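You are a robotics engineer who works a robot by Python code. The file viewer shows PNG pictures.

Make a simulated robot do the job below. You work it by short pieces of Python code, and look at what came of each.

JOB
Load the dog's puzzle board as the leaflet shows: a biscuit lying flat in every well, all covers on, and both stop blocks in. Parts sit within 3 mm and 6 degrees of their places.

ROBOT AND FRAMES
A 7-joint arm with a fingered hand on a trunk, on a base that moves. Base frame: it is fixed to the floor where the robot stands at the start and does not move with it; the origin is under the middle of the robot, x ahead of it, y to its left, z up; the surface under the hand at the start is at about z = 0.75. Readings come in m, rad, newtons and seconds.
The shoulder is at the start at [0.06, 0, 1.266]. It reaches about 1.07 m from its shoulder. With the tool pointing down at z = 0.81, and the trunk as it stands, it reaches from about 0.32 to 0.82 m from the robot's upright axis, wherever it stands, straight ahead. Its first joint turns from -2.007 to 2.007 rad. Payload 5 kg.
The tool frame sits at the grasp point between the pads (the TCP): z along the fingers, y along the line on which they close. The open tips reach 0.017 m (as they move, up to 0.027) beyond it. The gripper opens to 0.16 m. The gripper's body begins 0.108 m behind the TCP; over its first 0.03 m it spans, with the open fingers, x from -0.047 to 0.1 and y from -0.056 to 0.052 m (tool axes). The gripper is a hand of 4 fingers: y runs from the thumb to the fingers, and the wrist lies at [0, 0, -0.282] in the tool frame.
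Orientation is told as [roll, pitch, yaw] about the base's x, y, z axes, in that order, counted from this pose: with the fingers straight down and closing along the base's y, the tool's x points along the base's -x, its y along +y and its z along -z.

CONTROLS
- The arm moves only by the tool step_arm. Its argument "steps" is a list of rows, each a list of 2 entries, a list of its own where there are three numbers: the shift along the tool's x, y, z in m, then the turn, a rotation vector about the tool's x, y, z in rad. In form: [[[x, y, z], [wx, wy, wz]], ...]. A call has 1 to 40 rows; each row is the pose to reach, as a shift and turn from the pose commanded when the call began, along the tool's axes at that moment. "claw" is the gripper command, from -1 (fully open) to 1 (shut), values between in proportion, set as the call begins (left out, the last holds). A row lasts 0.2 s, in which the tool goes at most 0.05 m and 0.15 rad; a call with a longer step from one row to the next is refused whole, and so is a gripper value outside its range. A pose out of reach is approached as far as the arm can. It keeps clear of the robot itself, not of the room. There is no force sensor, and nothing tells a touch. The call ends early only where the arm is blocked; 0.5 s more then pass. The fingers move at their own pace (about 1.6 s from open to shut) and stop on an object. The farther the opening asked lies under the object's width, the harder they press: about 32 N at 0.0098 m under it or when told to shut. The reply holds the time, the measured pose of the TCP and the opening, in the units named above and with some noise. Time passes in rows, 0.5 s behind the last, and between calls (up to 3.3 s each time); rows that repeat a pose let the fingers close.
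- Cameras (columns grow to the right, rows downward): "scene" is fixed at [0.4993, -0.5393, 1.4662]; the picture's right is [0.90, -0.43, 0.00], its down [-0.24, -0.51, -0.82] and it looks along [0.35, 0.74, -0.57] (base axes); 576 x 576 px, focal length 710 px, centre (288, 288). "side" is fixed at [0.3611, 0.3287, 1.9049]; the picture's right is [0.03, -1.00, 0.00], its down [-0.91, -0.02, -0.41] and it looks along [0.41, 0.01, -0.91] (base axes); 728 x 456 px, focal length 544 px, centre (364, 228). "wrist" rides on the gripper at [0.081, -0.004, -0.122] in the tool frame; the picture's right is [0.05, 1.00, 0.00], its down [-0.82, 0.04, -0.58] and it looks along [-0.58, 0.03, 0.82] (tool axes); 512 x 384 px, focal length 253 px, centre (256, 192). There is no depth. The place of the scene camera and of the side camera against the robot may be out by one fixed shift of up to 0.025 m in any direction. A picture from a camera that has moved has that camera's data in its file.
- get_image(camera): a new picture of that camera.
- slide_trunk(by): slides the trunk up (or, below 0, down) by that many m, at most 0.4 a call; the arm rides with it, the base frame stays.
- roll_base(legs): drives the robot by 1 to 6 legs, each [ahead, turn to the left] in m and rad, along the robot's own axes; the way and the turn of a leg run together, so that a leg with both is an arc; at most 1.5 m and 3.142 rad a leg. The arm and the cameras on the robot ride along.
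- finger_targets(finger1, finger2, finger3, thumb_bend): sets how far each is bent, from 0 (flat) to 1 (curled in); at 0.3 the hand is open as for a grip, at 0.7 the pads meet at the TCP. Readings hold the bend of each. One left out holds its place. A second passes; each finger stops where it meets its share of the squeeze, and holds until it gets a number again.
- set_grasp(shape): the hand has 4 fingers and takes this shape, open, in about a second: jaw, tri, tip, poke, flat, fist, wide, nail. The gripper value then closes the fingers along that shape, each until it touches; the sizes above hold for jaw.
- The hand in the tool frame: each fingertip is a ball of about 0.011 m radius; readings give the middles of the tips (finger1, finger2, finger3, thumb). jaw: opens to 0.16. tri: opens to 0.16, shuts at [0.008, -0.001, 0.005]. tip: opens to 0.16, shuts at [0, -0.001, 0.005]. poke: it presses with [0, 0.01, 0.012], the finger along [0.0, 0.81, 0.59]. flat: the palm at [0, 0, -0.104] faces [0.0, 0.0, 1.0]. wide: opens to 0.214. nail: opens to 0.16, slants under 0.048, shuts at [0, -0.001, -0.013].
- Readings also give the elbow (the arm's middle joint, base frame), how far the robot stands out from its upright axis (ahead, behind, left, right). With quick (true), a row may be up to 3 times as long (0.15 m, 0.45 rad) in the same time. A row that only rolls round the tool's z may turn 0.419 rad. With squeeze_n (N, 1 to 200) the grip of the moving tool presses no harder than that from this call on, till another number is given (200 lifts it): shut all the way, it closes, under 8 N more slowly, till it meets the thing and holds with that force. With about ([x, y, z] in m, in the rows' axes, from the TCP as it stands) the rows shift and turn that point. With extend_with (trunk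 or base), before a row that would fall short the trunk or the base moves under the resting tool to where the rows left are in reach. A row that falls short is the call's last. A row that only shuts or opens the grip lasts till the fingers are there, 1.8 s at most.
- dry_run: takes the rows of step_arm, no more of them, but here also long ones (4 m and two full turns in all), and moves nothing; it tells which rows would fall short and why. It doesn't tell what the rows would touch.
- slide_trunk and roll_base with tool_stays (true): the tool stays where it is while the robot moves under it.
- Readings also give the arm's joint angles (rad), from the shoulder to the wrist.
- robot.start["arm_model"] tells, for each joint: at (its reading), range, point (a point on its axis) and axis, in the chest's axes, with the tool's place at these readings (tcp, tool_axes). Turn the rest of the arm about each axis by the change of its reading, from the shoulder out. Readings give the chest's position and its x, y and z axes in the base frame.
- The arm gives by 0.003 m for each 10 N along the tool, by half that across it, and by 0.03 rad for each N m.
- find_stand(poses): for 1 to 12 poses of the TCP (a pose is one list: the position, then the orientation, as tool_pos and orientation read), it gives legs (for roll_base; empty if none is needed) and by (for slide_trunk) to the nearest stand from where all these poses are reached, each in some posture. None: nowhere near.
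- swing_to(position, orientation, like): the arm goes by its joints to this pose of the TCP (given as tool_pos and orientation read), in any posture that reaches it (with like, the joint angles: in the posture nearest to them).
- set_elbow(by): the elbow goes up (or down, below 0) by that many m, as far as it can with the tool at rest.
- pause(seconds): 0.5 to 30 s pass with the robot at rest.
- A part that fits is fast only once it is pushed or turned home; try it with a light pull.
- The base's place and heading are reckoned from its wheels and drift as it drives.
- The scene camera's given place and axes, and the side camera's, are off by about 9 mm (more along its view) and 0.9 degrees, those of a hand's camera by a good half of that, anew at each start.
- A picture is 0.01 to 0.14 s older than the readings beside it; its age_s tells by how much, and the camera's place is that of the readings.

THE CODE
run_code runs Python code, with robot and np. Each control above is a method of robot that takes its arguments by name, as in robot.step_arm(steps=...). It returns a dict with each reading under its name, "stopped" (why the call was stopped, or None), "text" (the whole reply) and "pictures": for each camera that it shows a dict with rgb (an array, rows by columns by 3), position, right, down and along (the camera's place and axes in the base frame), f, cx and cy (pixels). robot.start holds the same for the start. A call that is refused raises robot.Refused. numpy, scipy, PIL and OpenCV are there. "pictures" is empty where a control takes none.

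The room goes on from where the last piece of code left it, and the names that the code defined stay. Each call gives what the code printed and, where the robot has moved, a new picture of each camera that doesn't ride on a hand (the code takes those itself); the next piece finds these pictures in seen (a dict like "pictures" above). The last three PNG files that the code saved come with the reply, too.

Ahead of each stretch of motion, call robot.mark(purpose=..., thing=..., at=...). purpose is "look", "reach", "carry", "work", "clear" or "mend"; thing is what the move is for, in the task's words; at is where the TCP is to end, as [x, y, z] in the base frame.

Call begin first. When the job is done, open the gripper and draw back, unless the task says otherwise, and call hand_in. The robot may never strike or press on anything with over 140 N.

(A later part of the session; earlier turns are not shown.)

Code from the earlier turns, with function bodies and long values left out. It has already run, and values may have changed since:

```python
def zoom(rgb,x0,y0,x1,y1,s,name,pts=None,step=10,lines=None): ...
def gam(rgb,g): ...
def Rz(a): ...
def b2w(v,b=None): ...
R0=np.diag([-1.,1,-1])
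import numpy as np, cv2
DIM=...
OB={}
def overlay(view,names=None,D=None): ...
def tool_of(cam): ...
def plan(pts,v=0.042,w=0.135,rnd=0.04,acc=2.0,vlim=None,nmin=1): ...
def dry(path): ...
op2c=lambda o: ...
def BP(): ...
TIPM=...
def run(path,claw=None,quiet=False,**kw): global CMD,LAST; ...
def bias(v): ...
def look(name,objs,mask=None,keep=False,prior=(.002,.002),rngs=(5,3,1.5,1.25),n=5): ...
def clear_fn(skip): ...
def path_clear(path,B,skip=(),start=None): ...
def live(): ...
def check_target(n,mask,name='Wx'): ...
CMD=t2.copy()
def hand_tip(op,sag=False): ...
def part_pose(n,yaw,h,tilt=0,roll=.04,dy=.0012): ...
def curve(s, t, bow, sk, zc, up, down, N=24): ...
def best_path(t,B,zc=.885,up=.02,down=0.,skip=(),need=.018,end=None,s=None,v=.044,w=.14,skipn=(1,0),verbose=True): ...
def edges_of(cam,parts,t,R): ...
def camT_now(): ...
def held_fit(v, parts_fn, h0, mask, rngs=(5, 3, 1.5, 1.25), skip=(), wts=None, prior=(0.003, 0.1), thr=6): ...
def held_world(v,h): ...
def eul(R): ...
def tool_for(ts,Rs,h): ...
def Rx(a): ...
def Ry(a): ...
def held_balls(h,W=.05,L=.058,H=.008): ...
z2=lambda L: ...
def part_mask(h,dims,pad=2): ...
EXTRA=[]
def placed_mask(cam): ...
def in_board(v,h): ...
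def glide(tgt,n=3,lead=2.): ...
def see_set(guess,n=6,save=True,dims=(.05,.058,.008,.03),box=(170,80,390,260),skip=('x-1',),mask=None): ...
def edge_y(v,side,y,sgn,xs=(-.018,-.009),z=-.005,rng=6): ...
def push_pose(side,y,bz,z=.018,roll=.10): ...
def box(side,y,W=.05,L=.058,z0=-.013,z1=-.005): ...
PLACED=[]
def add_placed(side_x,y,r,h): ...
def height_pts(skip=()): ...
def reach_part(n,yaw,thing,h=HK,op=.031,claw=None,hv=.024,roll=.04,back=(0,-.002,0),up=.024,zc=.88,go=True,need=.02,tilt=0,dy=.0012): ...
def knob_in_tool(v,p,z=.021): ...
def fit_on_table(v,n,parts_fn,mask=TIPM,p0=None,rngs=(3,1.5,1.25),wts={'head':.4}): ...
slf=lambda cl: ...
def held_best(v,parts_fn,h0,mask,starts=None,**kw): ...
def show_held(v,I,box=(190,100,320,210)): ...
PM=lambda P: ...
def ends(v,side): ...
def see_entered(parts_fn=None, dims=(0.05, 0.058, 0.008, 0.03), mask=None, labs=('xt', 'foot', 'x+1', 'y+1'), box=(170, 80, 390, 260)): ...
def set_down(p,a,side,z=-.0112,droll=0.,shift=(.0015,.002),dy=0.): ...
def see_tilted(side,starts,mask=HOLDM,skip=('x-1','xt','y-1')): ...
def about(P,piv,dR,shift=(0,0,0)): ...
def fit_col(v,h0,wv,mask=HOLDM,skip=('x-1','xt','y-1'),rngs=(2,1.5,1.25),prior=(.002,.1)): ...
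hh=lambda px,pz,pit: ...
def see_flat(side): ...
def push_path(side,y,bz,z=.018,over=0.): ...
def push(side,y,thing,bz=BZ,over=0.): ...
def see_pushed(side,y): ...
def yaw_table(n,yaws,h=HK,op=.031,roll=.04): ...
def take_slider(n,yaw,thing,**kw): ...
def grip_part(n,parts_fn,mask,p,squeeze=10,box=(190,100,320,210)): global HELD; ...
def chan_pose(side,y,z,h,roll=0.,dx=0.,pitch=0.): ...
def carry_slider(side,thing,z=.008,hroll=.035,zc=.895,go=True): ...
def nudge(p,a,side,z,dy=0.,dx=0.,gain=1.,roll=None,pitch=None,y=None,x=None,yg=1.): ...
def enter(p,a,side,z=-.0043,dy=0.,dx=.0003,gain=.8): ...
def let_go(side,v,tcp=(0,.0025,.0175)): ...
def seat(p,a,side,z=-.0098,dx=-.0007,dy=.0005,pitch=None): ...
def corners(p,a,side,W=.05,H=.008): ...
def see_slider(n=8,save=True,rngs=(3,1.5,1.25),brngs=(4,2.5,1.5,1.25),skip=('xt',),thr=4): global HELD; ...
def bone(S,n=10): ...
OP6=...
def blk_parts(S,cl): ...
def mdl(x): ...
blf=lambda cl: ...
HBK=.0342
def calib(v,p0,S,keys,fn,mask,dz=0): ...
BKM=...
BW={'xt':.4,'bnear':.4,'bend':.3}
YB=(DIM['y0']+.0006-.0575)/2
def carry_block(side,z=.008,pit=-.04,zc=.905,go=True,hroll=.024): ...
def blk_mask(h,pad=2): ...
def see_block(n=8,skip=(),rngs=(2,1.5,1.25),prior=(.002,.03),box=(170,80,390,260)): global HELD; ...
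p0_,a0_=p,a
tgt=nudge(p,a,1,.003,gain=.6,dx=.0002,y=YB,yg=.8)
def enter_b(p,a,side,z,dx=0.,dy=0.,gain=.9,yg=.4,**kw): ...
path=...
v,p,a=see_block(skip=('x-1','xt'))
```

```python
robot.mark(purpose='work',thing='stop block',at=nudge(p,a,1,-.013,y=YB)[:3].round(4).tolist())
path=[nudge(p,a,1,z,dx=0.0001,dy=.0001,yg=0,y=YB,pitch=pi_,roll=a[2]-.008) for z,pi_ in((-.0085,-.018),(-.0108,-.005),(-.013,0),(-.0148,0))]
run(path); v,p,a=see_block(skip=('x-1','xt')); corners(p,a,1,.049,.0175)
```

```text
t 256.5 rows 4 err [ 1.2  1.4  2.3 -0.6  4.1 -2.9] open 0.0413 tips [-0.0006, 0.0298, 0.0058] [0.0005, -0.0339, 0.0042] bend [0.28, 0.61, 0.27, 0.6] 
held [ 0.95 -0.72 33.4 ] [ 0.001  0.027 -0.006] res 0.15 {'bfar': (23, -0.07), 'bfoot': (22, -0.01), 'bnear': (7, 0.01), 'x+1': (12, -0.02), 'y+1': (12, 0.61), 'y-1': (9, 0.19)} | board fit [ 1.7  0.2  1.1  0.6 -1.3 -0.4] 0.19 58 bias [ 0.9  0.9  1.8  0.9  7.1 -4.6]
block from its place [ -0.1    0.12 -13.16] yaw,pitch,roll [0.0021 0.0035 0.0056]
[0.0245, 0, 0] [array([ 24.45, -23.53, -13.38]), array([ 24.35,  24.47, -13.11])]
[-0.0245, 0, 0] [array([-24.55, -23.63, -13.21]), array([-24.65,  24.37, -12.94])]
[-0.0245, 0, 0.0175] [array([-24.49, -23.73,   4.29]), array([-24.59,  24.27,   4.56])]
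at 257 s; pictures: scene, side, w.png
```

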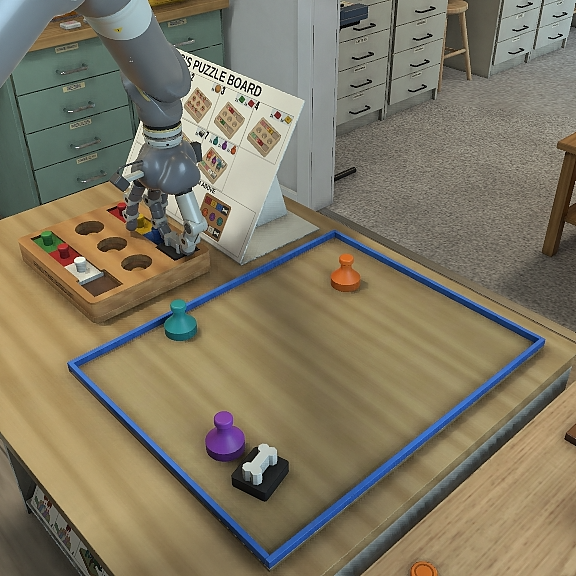

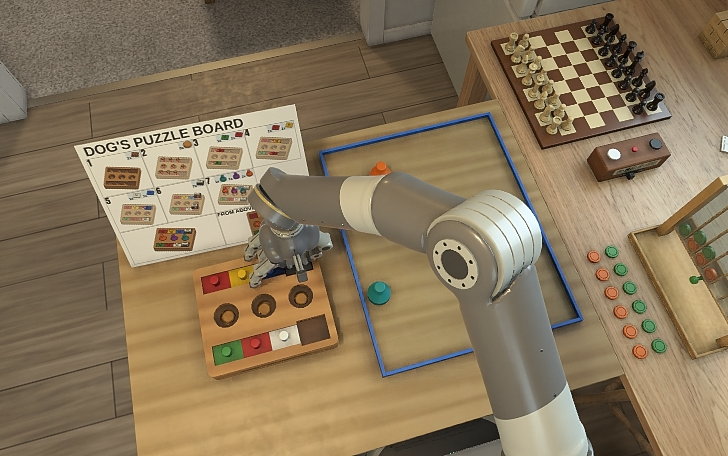

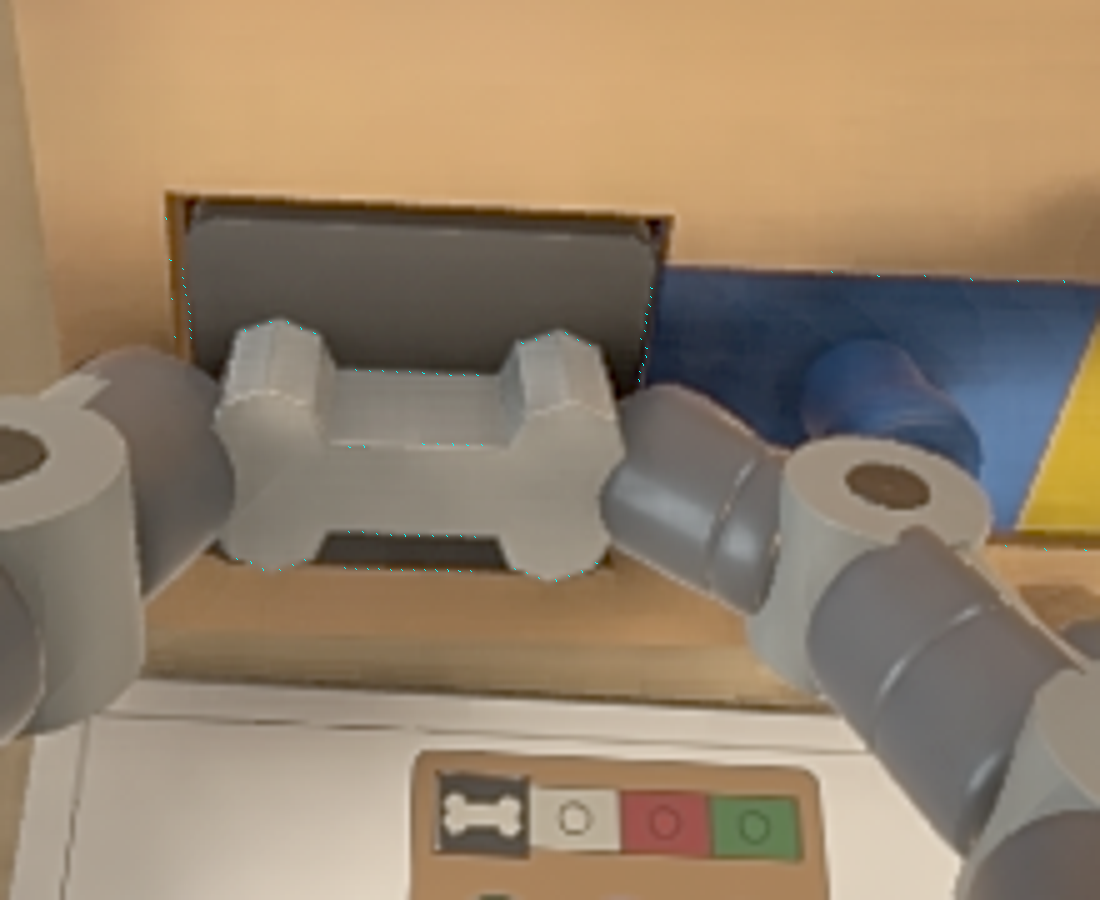

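```python
def release_block(side):
    robot.mark(purpose='clear',thing='stop block',at=(CMD[:3]+[0,0,.03]).round(4).tolist())
    tgt=CMD.copy(); tgt[:3]+=Rz(BP()[3])@np.array([0,-.0008,.002]); run([tgt,tgt],claw=op2c(.052))
    EXTRA.append(box(side,YB,.05,.056,0,.0045)); EXTRA.append(box(side,YB,.025,.048,.004,.021))
    PLACED.append(b2w(np.array([[side*DIM['co']+x,YB+y,z] for x in np.linspace(-.012,.012,7) for y in np.linspace(-.021,.021,11) for z in(.008,.012,.016,.021)]+[[side*DIM['co']+x,YB+y,.0045] for x in np.linspace(-.0245,.0245,11) for y in np.linspace(-.028,.028,12)]),BP()))
release_block(1)
v,p,a=see_block(skip=('x-1','xt'))
g,path=reach_part('blkN2',-.985,'stop block',h=HBK,op=.06,roll=.03,hv=.022,dy=.0012,back=(0,-.002,0),up=.028,zc=.885,go=False); print(path.round(3))
```

```text
t 257.4 rows 2 err [-0.2  0.1 -0.7 -0.6  3.1 -0.9] open 0.0487 tips [-0.0008, 0.0344, 0.0059] [0.0003, -0.037, 0.0046] bend [0.27, 0.58, 0.26, 0.58] 
held [ 1.23 -0.38 33.25] [0.01  0.028 0.008] res 0.14 {'bfar': (23, 0.01), 'bfoot': (22, -0.02), 'bnear': (9, 0.02), 'x+1': (12, 0.0), 'y+1': (12, 0.12), 'y-1': (10, -0.07)} | board fit [ 0.2 -0.4  0.8 -0.4 -1.2  0. ] 0.2 58 bias [ 0.9 -0.3 -0.3 -0.8  5.6 -5.1]
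block from its place [ -0.76  -1.46 -13.05] yaw,pitch,roll [0.0091 0.0065 0.0187]
bow 0 skew 0 clear 0.0203 placed rows 14
whole way (0.0078, 'placed', 0) every row is in reach
[[ 0.773  0.464  0.862  0.293  0.016  0.016]
 [ 0.769  0.432  0.881  0.211  0.015  0.017]
 [ 0.764  0.39   0.885  0.101  0.013  0.018]
 [ 0.759  0.348  0.885 -0.01   0.012  0.019]
 [ 0.754  0.306  0.885 -0.121  0.011  0.02 ]
 [ 0.749  0.264  0.885 -0.232  0.009  0.022]
 [ 0.744  0.221  0.885 -0.343  0.008  0.023]
 [ 0.739  0.179  0.885 -0.454  0.007  0.024]
 [ 0.734  0.137  0.885 -0.565  0.005  0.025]
 [ 0.729  0.095  0.885 -0.676  0.004  0.027]
 [ 0.724  0.053  0.885 -0.787  0.002  0.028]
 [ 0.719  0.012  0.876 -0.894  0.001  0.029]
 [ 0.715 -0.018  0.854 -0.972  0.     0.03 ]
 [ 0.715 -0.023  0.843 -0.985  0.     0.03 ]]
at 257 s; pictures: scene, side, w.png
```

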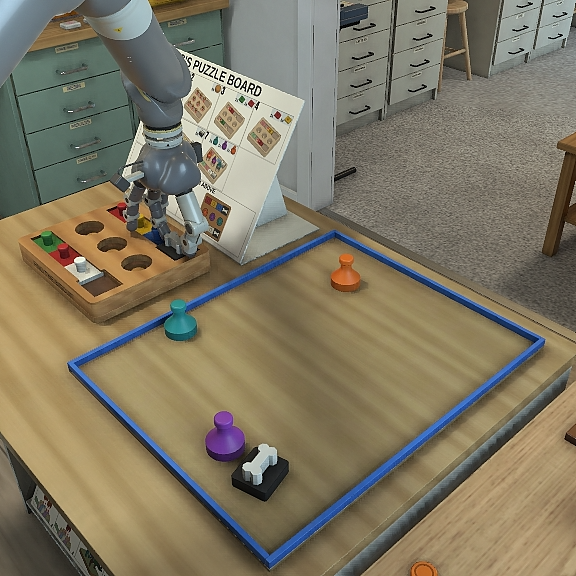

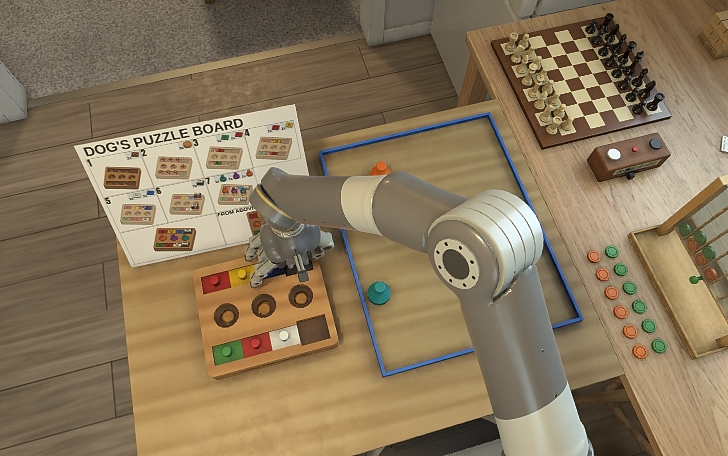

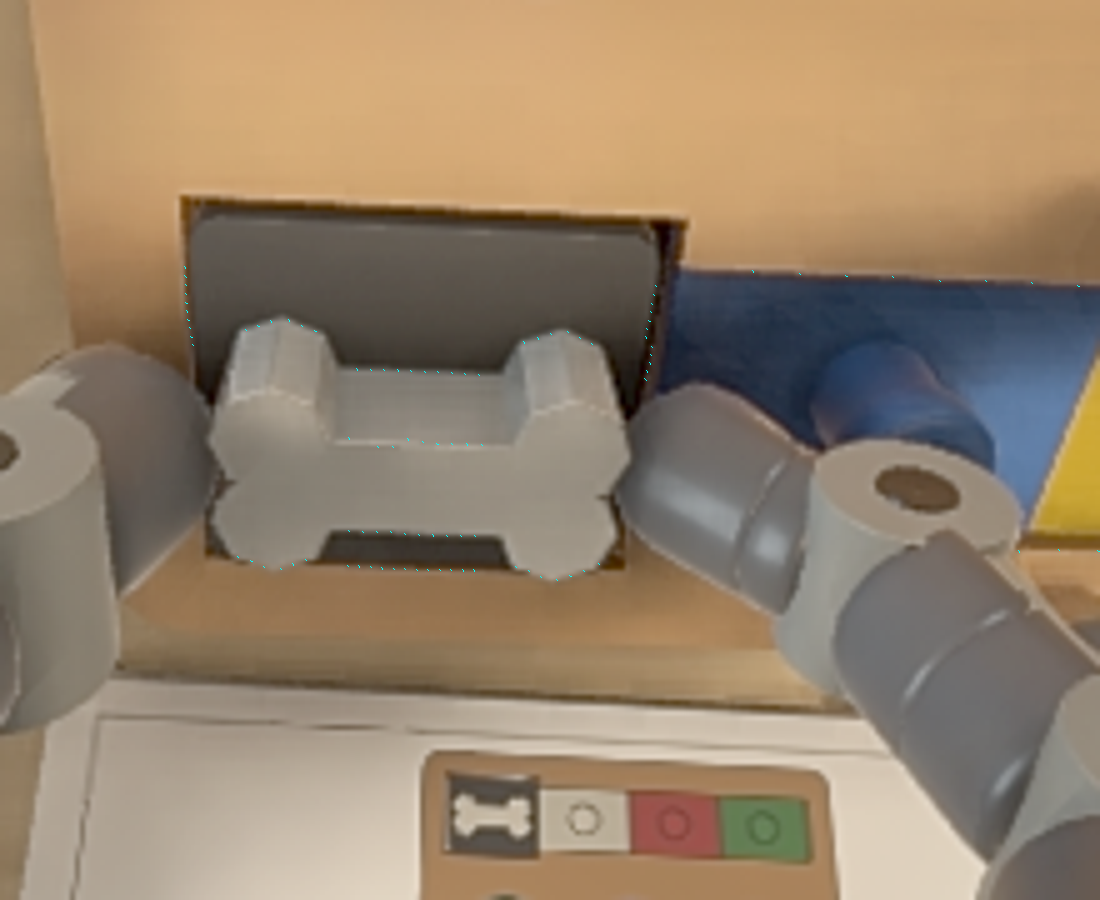

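```python
def take_block(n,yaw):
    g,path=reach_part(n,yaw,'stop block',h=HBK,op=.06,claw=op2c(.062),roll=.03,hv=.022,dy=.0012,back=(0,0,0),up=.042,zc=.892)
    v=look('Wx',[o for o in live() if o!=n],OP6); p2=fit_on_table(v,n,blf,mask=OP6,rngs=(4,2.5,1.5,1.25),wts=BW); knob_in_tool(v,p2,.03)
    zoom(v['rgb'],0,0,512,384,2,'f.png',step=0,lines=[[p,p+.3] for p in overlay(v,live())])
    assert np.linalg.norm((p2-OB[n]['p'])[:2])<.003
    OB[n]['p']=p2; g=part_pose(n,yaw,HBK,roll=.03,dy=.0015); bz=bias(v); tgt=g.copy(); tgt[:3]-=np.array([bz[0]*.5,bz[1]*.5,-.0003])
    run(glide(tgt,4))
    v=look('Wx',[o for o in live() if o!=n],OP6); p2=fit_on_table(v,n,blf,mask=OP6,wts=BW); k=knob_in_tool(v,p2,.03)
    zoom(gam(v['rgb'],.6),170,85,340,215,6,'w.png',step=0); return v,p2,k
v,p2,k=take_block('blkN2',-.985)
```

```text
bow 0 skew 0 clear 0.0293 placed rows 14
whole way (0.0119, 'blkN2', 12) every row is in reach
t 260.6 rows 14 err [-1.5  2.5 -2.4 -5.  -2.   3. ] open 0.0616 tips [0.0, 0.041, 0.0063] [0.0, -0.0431, 0.0038] bend [0.02, 0.55, 0.01, 0.55] 
Wx fit [-0.1  0.   0.5 -0.1  0.6  0. ] 0.1 45 bias [-1.3  1.  -1.3 -3.4 -0.2 -1.8]
blkN2 off by [-0.5  0.8  2.9] res 0.16 156
knob in tool [-0.7 -1.3 24.8] h 54.9
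t 261.9 rows 4 err [-1.7  0.7 -1.4 -3.   1.   3. ] open 0.0616 tips [0.0, 0.041, 0.0063] [0.0, -0.0431, 0.0038] bend [0.02, 0.55, 0.01, 0.55] 
Wx fit [ 1.1  1.8  0.8  0.  -0.6 -0.8] 0.15 42 bias [-0.7  0.6 -0.6 -1.6  1.2 -1. ]
blkN2 off by [ 0.2 -0.3  0.4] res 0.15 146
knob in tool [-0.4 -1.6  3.8] h 33.9
at 262 s; pictures: scene, side, f.png, w.png
```

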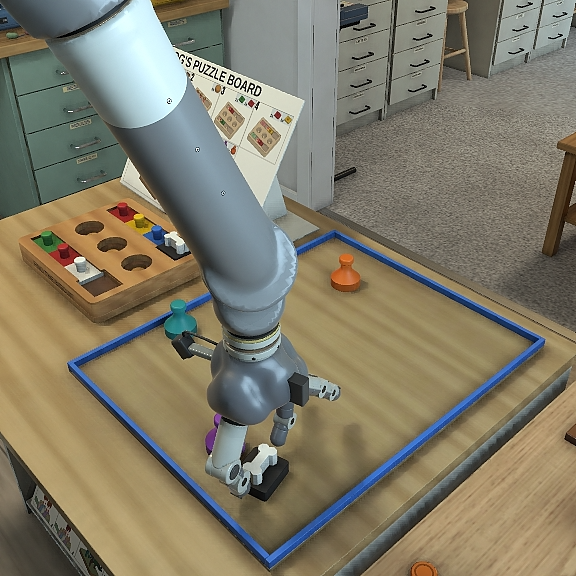

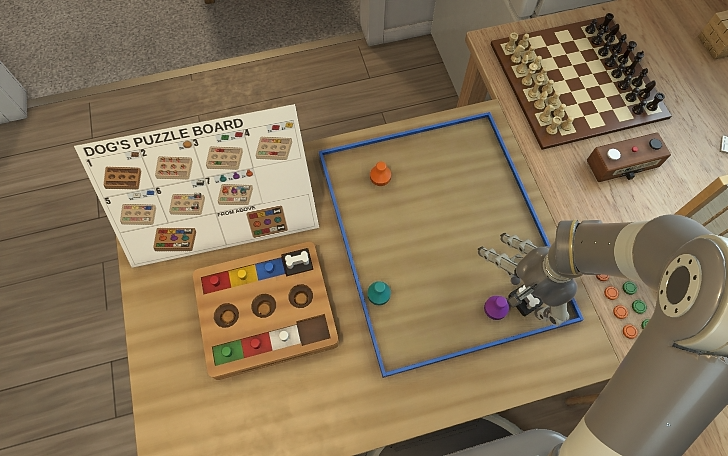

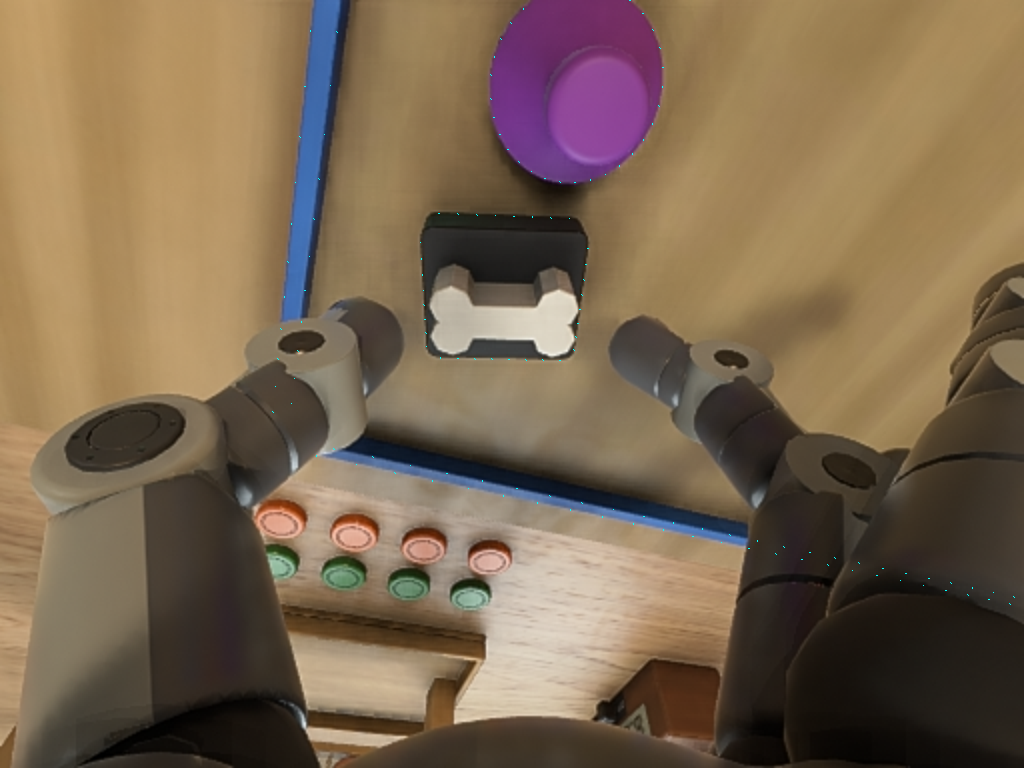

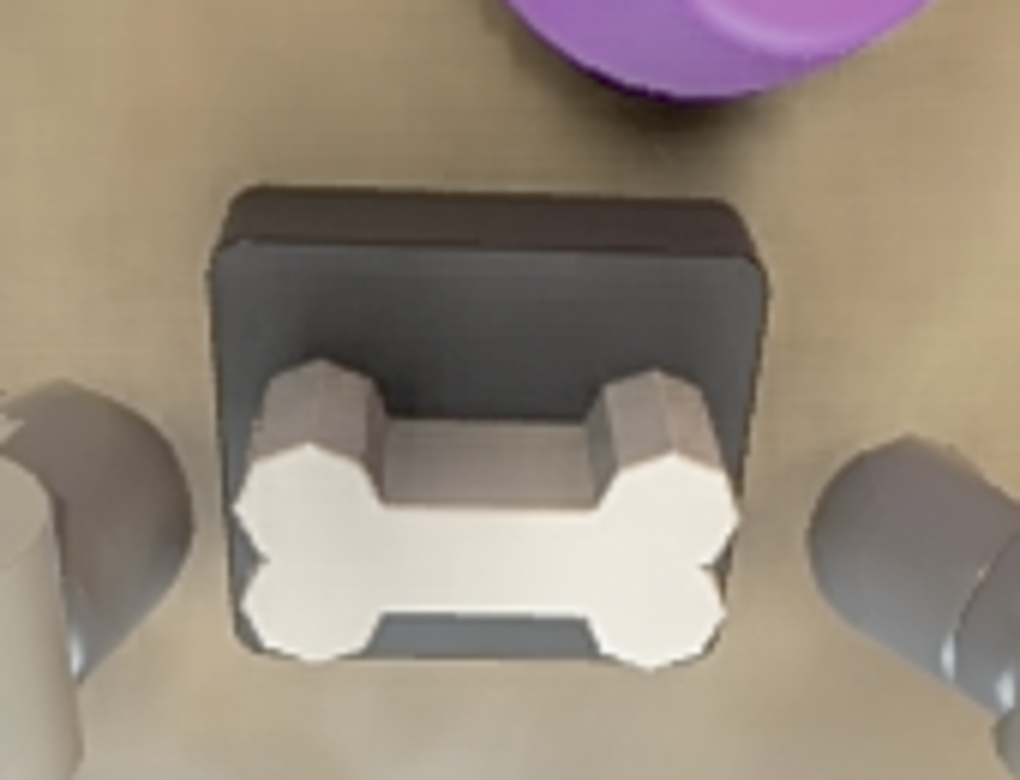

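```python
import inspect
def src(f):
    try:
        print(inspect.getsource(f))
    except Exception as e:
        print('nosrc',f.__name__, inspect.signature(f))
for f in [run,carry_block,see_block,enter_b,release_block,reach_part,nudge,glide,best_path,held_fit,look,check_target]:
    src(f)
print(CMD, p2)
print(OB.keys()); print(live())
print(DIM)
```

```text
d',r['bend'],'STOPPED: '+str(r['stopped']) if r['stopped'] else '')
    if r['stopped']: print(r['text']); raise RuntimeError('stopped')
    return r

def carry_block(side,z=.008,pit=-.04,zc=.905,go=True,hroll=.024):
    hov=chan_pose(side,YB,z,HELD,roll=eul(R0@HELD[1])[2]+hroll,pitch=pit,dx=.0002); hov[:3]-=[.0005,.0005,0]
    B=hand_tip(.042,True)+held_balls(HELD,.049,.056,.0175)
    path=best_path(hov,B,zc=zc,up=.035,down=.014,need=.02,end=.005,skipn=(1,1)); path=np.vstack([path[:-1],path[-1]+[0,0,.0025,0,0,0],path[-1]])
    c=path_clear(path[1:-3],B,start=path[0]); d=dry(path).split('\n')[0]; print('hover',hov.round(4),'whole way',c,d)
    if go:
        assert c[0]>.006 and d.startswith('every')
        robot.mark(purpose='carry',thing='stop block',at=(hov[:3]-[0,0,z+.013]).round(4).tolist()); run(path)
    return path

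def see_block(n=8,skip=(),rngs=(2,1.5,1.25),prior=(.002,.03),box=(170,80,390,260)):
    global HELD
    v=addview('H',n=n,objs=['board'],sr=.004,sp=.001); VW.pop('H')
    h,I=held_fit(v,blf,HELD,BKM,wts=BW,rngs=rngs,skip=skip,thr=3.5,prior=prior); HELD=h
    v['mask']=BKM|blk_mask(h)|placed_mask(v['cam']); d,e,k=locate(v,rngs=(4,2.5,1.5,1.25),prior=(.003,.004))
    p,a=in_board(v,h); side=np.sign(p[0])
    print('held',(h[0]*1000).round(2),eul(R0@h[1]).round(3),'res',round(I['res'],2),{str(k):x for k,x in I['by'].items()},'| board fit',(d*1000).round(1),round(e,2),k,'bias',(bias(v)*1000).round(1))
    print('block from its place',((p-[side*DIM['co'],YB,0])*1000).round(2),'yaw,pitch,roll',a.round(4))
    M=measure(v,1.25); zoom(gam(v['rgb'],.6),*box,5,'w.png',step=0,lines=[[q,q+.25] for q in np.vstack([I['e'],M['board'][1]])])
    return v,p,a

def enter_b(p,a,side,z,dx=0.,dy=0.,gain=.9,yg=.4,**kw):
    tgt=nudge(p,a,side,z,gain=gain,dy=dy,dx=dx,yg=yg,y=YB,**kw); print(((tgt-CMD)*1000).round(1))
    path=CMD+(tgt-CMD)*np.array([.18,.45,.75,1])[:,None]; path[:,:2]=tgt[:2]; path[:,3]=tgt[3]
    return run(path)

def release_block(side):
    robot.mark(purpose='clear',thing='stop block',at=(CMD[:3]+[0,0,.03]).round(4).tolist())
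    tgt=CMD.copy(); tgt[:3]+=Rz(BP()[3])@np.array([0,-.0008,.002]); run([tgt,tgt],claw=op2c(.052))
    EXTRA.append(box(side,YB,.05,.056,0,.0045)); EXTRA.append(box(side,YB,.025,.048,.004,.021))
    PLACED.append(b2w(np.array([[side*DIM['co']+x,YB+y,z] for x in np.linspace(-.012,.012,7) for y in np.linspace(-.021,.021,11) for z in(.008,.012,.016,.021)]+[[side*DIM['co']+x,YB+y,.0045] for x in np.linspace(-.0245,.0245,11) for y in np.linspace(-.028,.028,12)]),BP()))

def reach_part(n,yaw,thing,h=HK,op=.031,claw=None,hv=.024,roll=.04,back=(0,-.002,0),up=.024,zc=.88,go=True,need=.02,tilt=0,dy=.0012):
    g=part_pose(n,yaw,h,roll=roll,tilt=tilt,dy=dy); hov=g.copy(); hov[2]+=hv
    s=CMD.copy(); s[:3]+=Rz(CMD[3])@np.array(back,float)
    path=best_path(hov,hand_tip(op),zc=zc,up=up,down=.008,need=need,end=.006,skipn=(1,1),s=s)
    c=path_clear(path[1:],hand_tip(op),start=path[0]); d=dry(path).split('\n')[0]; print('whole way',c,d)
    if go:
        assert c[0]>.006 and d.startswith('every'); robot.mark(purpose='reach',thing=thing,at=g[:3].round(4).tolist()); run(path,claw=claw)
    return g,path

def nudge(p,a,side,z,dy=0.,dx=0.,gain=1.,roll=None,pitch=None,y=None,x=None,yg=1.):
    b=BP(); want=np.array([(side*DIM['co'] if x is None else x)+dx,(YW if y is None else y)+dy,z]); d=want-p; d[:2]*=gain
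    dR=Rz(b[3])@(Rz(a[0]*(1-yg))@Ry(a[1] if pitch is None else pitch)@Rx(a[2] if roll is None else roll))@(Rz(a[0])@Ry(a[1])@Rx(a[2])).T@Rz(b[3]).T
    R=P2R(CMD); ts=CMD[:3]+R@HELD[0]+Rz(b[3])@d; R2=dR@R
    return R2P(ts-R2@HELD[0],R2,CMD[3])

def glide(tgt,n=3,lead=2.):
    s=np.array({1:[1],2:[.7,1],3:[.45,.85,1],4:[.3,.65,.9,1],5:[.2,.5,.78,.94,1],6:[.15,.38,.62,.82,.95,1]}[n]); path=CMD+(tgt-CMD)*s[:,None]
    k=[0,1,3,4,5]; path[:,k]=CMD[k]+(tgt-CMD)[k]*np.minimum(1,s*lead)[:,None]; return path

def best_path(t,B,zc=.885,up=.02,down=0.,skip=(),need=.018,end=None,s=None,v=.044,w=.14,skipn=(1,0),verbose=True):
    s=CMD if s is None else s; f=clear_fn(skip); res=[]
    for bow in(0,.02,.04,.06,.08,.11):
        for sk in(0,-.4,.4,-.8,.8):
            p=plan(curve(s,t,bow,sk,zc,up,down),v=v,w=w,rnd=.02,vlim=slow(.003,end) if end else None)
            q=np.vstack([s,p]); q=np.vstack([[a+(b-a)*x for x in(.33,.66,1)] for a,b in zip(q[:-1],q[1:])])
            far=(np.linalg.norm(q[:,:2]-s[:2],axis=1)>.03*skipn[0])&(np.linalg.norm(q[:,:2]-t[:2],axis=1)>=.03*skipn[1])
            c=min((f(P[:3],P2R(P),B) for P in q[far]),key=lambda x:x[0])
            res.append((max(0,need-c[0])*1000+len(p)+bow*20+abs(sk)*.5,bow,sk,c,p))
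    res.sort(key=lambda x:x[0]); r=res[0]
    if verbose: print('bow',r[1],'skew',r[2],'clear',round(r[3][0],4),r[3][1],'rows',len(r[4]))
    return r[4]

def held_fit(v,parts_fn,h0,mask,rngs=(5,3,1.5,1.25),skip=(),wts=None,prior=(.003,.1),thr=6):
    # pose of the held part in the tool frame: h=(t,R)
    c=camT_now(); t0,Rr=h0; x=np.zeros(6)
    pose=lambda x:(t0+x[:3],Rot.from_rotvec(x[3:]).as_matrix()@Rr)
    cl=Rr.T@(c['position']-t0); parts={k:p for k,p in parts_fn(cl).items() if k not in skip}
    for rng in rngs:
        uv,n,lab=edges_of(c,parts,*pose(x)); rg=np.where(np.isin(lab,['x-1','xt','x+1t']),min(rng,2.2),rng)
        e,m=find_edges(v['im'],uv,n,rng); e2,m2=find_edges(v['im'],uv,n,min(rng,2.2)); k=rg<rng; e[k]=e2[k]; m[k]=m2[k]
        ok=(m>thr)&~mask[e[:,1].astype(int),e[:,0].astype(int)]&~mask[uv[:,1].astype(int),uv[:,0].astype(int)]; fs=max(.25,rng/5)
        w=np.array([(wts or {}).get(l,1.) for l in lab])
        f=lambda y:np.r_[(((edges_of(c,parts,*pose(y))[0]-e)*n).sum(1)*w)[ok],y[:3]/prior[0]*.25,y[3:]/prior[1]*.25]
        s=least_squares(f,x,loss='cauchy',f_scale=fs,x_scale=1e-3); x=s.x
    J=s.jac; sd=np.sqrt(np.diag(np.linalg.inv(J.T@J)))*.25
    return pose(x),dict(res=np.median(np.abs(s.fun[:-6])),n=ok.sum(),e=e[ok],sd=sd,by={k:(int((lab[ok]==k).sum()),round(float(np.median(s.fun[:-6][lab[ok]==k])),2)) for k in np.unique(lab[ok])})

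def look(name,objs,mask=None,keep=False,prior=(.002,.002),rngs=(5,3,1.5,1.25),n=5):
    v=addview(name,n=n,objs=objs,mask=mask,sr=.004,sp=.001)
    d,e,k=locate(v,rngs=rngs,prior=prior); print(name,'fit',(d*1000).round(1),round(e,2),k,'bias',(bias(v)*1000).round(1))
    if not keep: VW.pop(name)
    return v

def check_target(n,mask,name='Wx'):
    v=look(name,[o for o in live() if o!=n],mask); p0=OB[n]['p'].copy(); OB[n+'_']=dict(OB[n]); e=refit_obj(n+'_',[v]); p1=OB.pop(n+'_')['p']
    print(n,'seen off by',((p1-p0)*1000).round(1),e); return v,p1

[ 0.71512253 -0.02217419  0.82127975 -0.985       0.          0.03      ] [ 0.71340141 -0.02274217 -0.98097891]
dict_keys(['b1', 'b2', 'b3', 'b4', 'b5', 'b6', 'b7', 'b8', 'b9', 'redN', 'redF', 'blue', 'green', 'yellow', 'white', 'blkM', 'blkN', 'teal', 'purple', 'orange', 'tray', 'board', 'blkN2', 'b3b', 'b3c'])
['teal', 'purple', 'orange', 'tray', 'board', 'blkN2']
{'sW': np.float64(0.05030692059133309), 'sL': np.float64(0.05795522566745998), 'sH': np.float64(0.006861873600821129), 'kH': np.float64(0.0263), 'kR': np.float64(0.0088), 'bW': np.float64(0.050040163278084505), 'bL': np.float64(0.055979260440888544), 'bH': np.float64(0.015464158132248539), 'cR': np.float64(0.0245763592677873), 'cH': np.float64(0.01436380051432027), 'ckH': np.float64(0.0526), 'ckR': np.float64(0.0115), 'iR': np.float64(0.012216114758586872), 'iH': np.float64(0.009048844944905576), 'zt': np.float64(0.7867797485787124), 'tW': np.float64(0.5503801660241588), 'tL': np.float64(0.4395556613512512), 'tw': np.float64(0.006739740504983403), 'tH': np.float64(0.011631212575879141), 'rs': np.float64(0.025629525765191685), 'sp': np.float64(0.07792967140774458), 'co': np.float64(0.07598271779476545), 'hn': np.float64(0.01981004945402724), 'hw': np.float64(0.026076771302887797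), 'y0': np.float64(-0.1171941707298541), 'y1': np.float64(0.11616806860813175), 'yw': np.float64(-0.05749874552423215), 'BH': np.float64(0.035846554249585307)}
at 262 s; pictures: none, as the robot has not moved
```

```python
robot.mark(purpose='reach',thing='stop block',at=CMD[:3].round(4).tolist())
r=run([CMD,CMD],claw=1,squeeze_n=15)
v=look('Wx',[o for o in live() if o!='blkN2'],OP6|TIPM,n=8)
t,R=tool_of(v['cam']); h0=(R.T@(np.r_[p2[:2],DIM['zt']]-t)+[0,.001,0],R.T@Rz(p2[2]))
print((h0[0]*1000).round(1),eul(R0@h0[1]).round(3))
h,I=held_fit(v,blf,h0,BKM,wts=BW,rngs=(3,2,1.5,1.25),thr=3.5)
print((h[0]*1000).round(2),eul(R0@h[1]).round(3),I['res'],I['by'],I['sd'])
show_held(v,I)
```

```text
t 263.8 rows 2 err [-1.7  0.7 -1.7 -3.   1.   3. ] open 0.0413 tips [0.0001, 0.0304, 0.0057] [-0.0001, -0.0336, 0.004] bend [0.19, 0.61, 0.19, 0.59] 
Wx fit [ 1.1  1.7  1.   0.  -0.7 -0.7] 0.22 40 bias [-0.7  0.6 -0.8 -1.3  1.3 -0.9]
[-0.4 -1.4 33.6] [ 0.005  0.001 -0.029]
[ 0.61 -1.37 32.56] [-0.011  0.011 -0.039] 0.14353248395713555 {np.str_('bfar'): (24, -0.03), np.str_('bfoot'): (22, 0.04), np.str_('bnear'): (10, 0.43), np.str_('x+1'): (12, -0.03), np.str_('x-1'): (24, -0.04), np.str_('xt'): (24, -0.19), np.str_('y+1'): (12, 0.14), np.str_('y-1'): (9, 0.26)} [7.96971092e-05 1.98008471e-04 1.58304917e-04 1.00320678e-02
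 2.86770391e-03 5.15446077e-03]
at 264 s; pictures: scene, side, w.png
```

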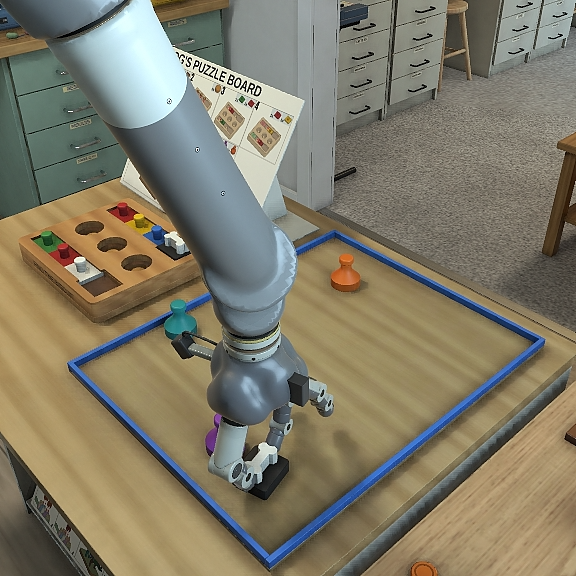

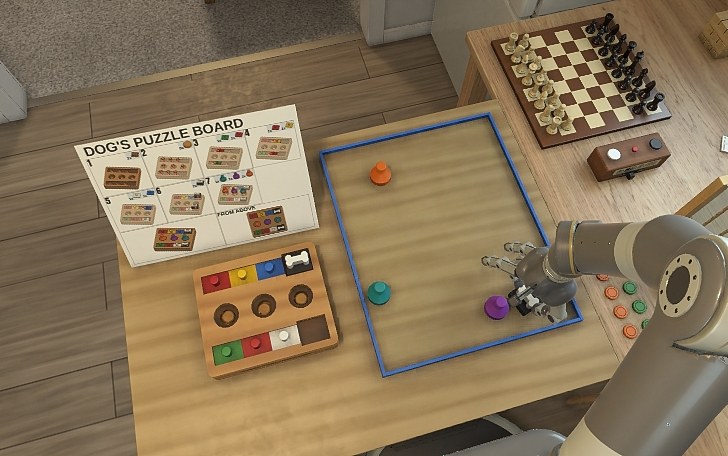

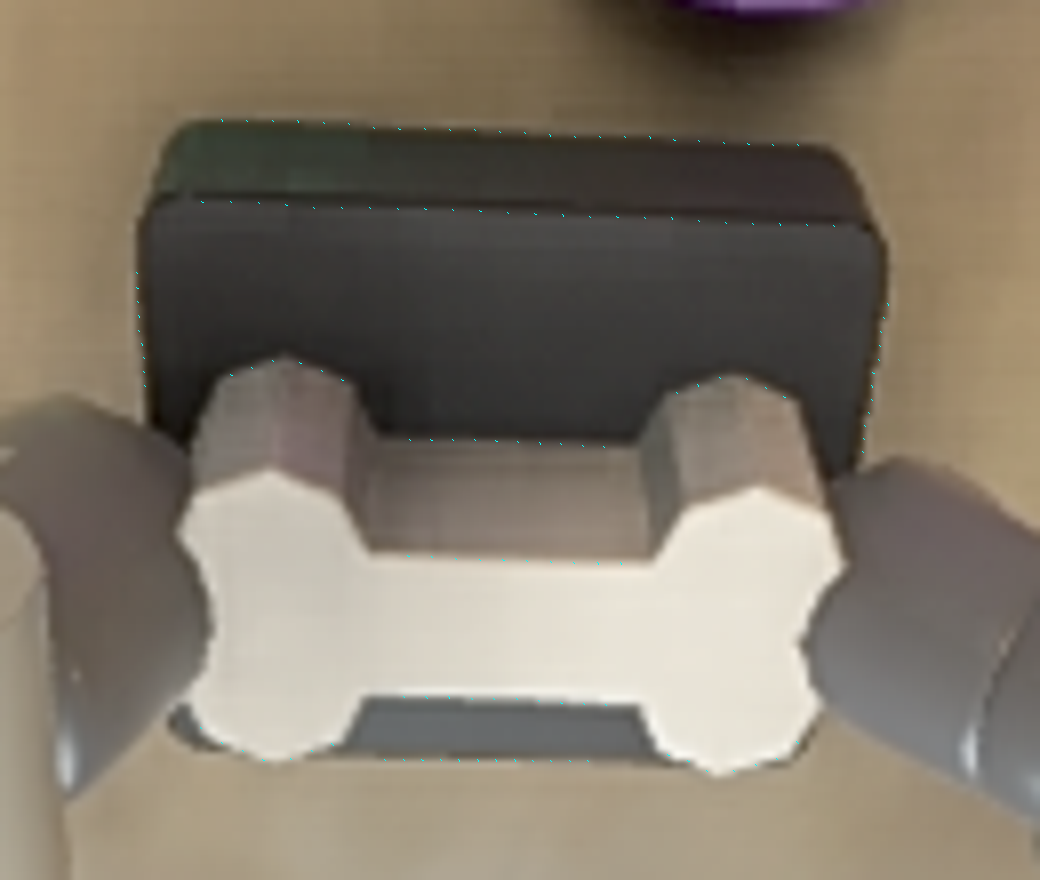

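```python
HELD=h; OB['blkN2']['gone']=True
print(live())
path=carry_block(-1,go=False); print(path.round(4))
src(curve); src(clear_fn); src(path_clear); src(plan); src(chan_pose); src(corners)
```

```text
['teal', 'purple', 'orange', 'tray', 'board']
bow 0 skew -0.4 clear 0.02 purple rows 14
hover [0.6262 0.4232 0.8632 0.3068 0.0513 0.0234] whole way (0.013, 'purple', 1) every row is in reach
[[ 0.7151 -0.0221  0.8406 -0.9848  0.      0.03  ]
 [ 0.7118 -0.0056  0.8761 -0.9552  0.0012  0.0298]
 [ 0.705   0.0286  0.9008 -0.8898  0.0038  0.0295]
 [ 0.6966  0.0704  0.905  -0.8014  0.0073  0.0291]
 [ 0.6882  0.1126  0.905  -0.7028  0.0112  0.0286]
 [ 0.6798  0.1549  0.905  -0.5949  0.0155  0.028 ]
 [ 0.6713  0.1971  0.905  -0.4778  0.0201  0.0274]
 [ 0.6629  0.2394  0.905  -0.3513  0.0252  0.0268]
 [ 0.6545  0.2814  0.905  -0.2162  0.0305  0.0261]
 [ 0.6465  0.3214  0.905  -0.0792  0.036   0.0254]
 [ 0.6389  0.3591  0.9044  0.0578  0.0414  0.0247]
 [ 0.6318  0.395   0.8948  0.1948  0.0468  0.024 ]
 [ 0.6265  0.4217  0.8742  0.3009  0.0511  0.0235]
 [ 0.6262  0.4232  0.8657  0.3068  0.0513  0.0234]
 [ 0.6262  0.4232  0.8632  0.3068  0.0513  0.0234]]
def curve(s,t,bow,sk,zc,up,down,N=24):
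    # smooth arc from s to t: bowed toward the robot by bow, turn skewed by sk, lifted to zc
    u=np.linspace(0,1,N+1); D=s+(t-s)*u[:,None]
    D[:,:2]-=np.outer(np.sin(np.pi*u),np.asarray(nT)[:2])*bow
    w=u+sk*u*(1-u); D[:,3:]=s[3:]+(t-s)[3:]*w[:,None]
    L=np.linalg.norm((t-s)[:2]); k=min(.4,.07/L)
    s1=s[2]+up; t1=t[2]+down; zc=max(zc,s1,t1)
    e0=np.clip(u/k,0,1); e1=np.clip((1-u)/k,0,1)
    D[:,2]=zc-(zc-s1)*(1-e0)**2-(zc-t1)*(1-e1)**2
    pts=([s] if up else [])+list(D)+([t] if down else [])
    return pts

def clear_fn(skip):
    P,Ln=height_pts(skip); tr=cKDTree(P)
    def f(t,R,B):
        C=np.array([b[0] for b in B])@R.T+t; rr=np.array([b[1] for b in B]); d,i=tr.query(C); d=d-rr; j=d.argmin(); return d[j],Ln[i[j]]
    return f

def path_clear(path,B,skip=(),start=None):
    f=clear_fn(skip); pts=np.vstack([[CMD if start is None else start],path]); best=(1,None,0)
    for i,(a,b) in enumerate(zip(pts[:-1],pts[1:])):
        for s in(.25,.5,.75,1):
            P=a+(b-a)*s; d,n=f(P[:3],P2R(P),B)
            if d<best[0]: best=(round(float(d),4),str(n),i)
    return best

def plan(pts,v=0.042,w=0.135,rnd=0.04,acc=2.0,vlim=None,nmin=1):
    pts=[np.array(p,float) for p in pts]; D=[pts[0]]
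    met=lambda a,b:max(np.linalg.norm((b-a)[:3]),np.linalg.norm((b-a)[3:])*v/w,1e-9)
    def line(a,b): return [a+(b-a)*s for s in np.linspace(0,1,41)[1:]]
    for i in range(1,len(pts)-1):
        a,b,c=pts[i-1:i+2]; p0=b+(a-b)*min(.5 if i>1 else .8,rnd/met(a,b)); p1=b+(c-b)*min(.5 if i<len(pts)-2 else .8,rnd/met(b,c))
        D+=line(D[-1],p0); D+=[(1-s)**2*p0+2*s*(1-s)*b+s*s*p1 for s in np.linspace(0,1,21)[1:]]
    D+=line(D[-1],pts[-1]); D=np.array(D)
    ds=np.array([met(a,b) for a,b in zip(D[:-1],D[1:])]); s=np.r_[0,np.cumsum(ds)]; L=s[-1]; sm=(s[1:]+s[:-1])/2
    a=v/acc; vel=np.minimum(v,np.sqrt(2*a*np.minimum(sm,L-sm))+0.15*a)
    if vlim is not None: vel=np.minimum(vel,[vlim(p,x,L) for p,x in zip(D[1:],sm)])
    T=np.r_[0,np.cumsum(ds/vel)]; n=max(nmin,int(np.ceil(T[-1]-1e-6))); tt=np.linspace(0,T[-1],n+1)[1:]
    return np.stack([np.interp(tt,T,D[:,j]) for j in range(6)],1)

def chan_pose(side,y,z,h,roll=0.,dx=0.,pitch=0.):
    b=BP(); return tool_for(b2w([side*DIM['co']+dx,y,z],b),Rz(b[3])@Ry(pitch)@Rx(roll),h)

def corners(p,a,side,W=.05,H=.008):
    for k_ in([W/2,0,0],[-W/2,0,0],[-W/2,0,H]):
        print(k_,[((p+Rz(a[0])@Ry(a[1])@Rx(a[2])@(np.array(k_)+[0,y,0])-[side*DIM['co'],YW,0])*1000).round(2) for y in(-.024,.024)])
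at 264 s; pictures: scene, side
```

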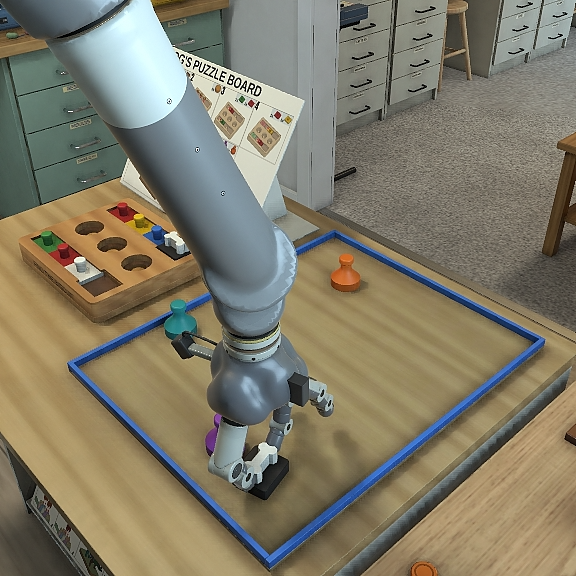

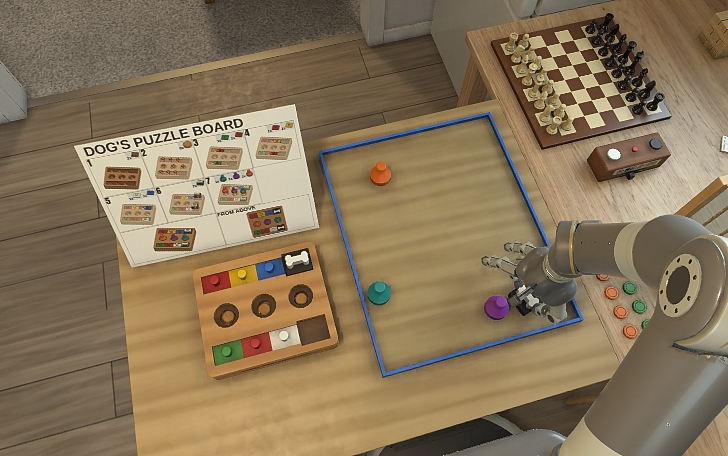

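```python
def carry_block(side,z=.008,pit=-.04,zc=.905,go=True,hroll=.024,up=.035):
    hov=chan_pose(side,YB,z,HELD,roll=eul(R0@HELD[1])[2]+hroll,pitch=pit,dx=.0002); hov[:3]-=[.0005,.0005,0]
    B=hand_tip(.042,True)+held_balls(HELD,.049,.056,.0175)
    path=best_path(hov,B,zc=zc,up=up,down=.014,need=.02,end=.005,skipn=(1,1)); path=np.vstack([path[:-1],path[-1]+[0,0,.0025,0,0,0],path[-1]])
    c=path_clear(path[1:-3],B,start=path[0]); d=dry(path).split('\n')[0]; print('hover',hov.round(4),'whole way',c,d)
    if go:
        assert c[0]>.006 and d.startswith('every')
        robot.mark(purpose='carry',thing='stop block',at=(hov[:3]-[0,0,z+.013]).round(4).tolist()); run(path)
    return path
path=carry_block(-1,go=False,up=.055,zc=.91); print(path.round(4)[:4])
B=hand_tip(.042,True)+held_balls(HELD,.049,.056,.0175); print(path_clear(path[-4:],B,start=path[-5]))
side=-1
path=carry_block(-1,up=.055,zc=.91)
v,p,a=see_block(skip=('x-1','xt'))
```

```text
bow 0 skew 0 clear 0.0313 purple rows 14
hover [0.6262 0.4232 0.8632 0.3068 0.0513 0.0234] whole way (0.0224, 'purple', 1) every row is in reach
[[ 7.151e-01 -2.220e-02  8.408e-01 -9.850e-01  0.000e+00  3.000e-02]
 [ 7.140e-01 -1.650e-02  8.802e-01 -9.685e-01  7.000e-04  2.990e-02]
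 [ 7.070e-01  1.840e-02  9.037e-01 -8.673e-01  4.700e-03  2.940e-02]
 [ 6.987e-01  5.990e-02  9.100e-01 -7.469e-01  9.500e-03  2.880e-02]]
(0.0063, 'board', 3)
bow 0 skew 0 clear 0.0313 purple rows 14
hover [0.6262 0.4232 0.8632 0.3068 0.0513 0.0234] whole way (0.0224, 'purple', 1) every row is in reach
t 267.2 rows 15 err [0.1 0.5 0.5 1.2 1.7 0.6] open 0.0411 tips [0.0001, 0.0304, 0.0057] [-0.0001, -0.0336, 0.004] bend [0.26, 0.61, 0.26, 0.6] 
held [ 0.44 -1.04 32.94] [-0.008  0.012 -0.028] res 0.1 {'bfar': (24, -0.04), 'bfoot': (22, -0.06), 'bnear': (9, 0.01), 'x+1': (12, -0.03), 'y+1': (12, 0.09), 'y-1': (9, 0.18)} | board fit [ 0.8 -0.2  0.3 -0.1 -1.  -1.7] 0.12 89 bias [ 0.3  0.2  0.1  1.3  2.  -2. ]
block from its place [0.17 0.09 7.78] yaw,pitch,roll [ 0.0049 -0.0412 -0.0058]
at 267 s; pictures: scene, side, w.png
```

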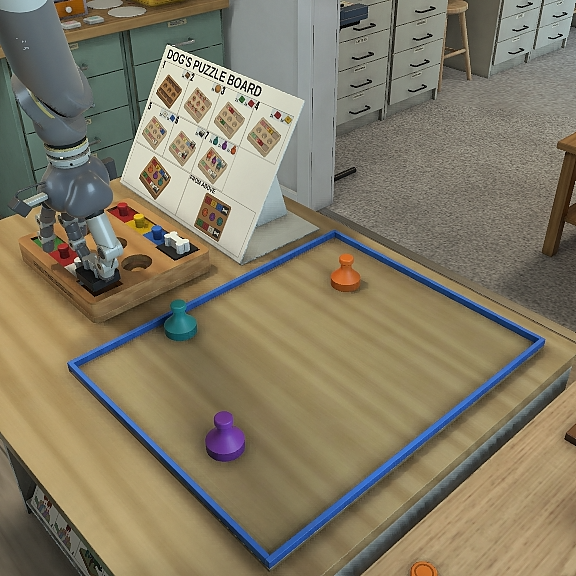

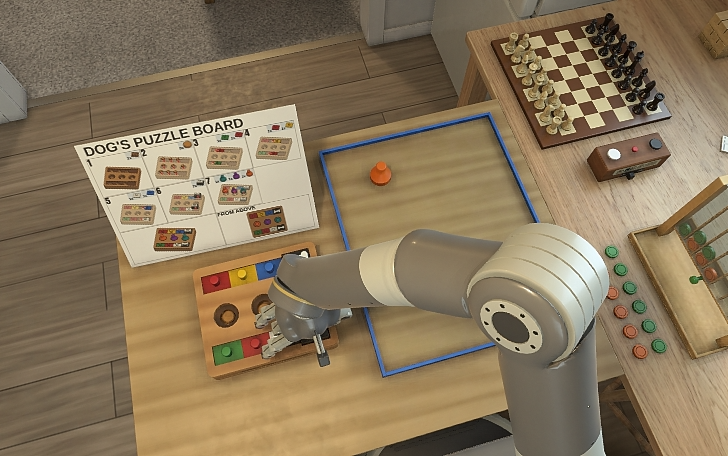

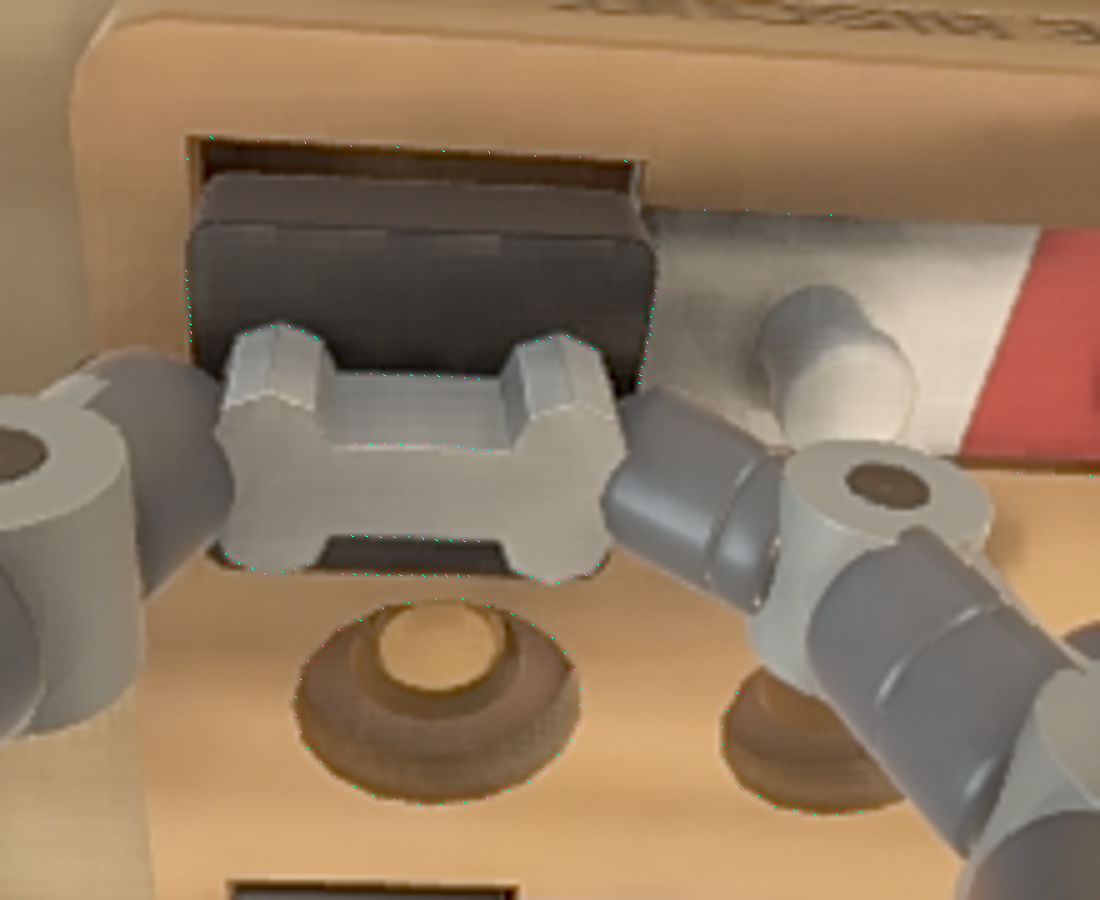

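```python
tgt=nudge(p,a,side,.003,gain=.6,dx=.0002,y=YB,yg=.8); print(((tgt-CMD)*1000).round(1)); run(glide(tgt,2))
v,p,a=see_block(skip=('x-1','xt'))
```

```text
[ 0.  -0.  -4.8 -3.9  0.   0. ]
t 268.1 rows 2 err [ 0.   0.9 -0.4  5.   1.7  0.6] open 0.0411 tips [0.0001, 0.0304, 0.0057] [-0.0001, -0.0336, 0.004] bend [0.26, 0.61, 0.26, 0.6] 
held [ 0.49 -0.99 32.87] [-0.006  0.013 -0.025] res 0.11 {'bfar': (24, -0.03), 'bfoot': (22, -0.05), 'bnear': (6, 0.09), 'x+1': (12, -0.04), 'y+1': (12, 0.06), 'y-1': (9, 0.15)} | board fit [ 0.7 -0.1 -0.5  0.   0.  -1.2] 0.11 83 bias [ 0.4  0.8  0.3  4.1  3.3 -1.1]
block from its place [0.49 0.6  3.25] yaw,pitch,roll [ 0.0061 -0.0416 -0.002 ]
at 268 s; pictures: scene, side, w.png
```

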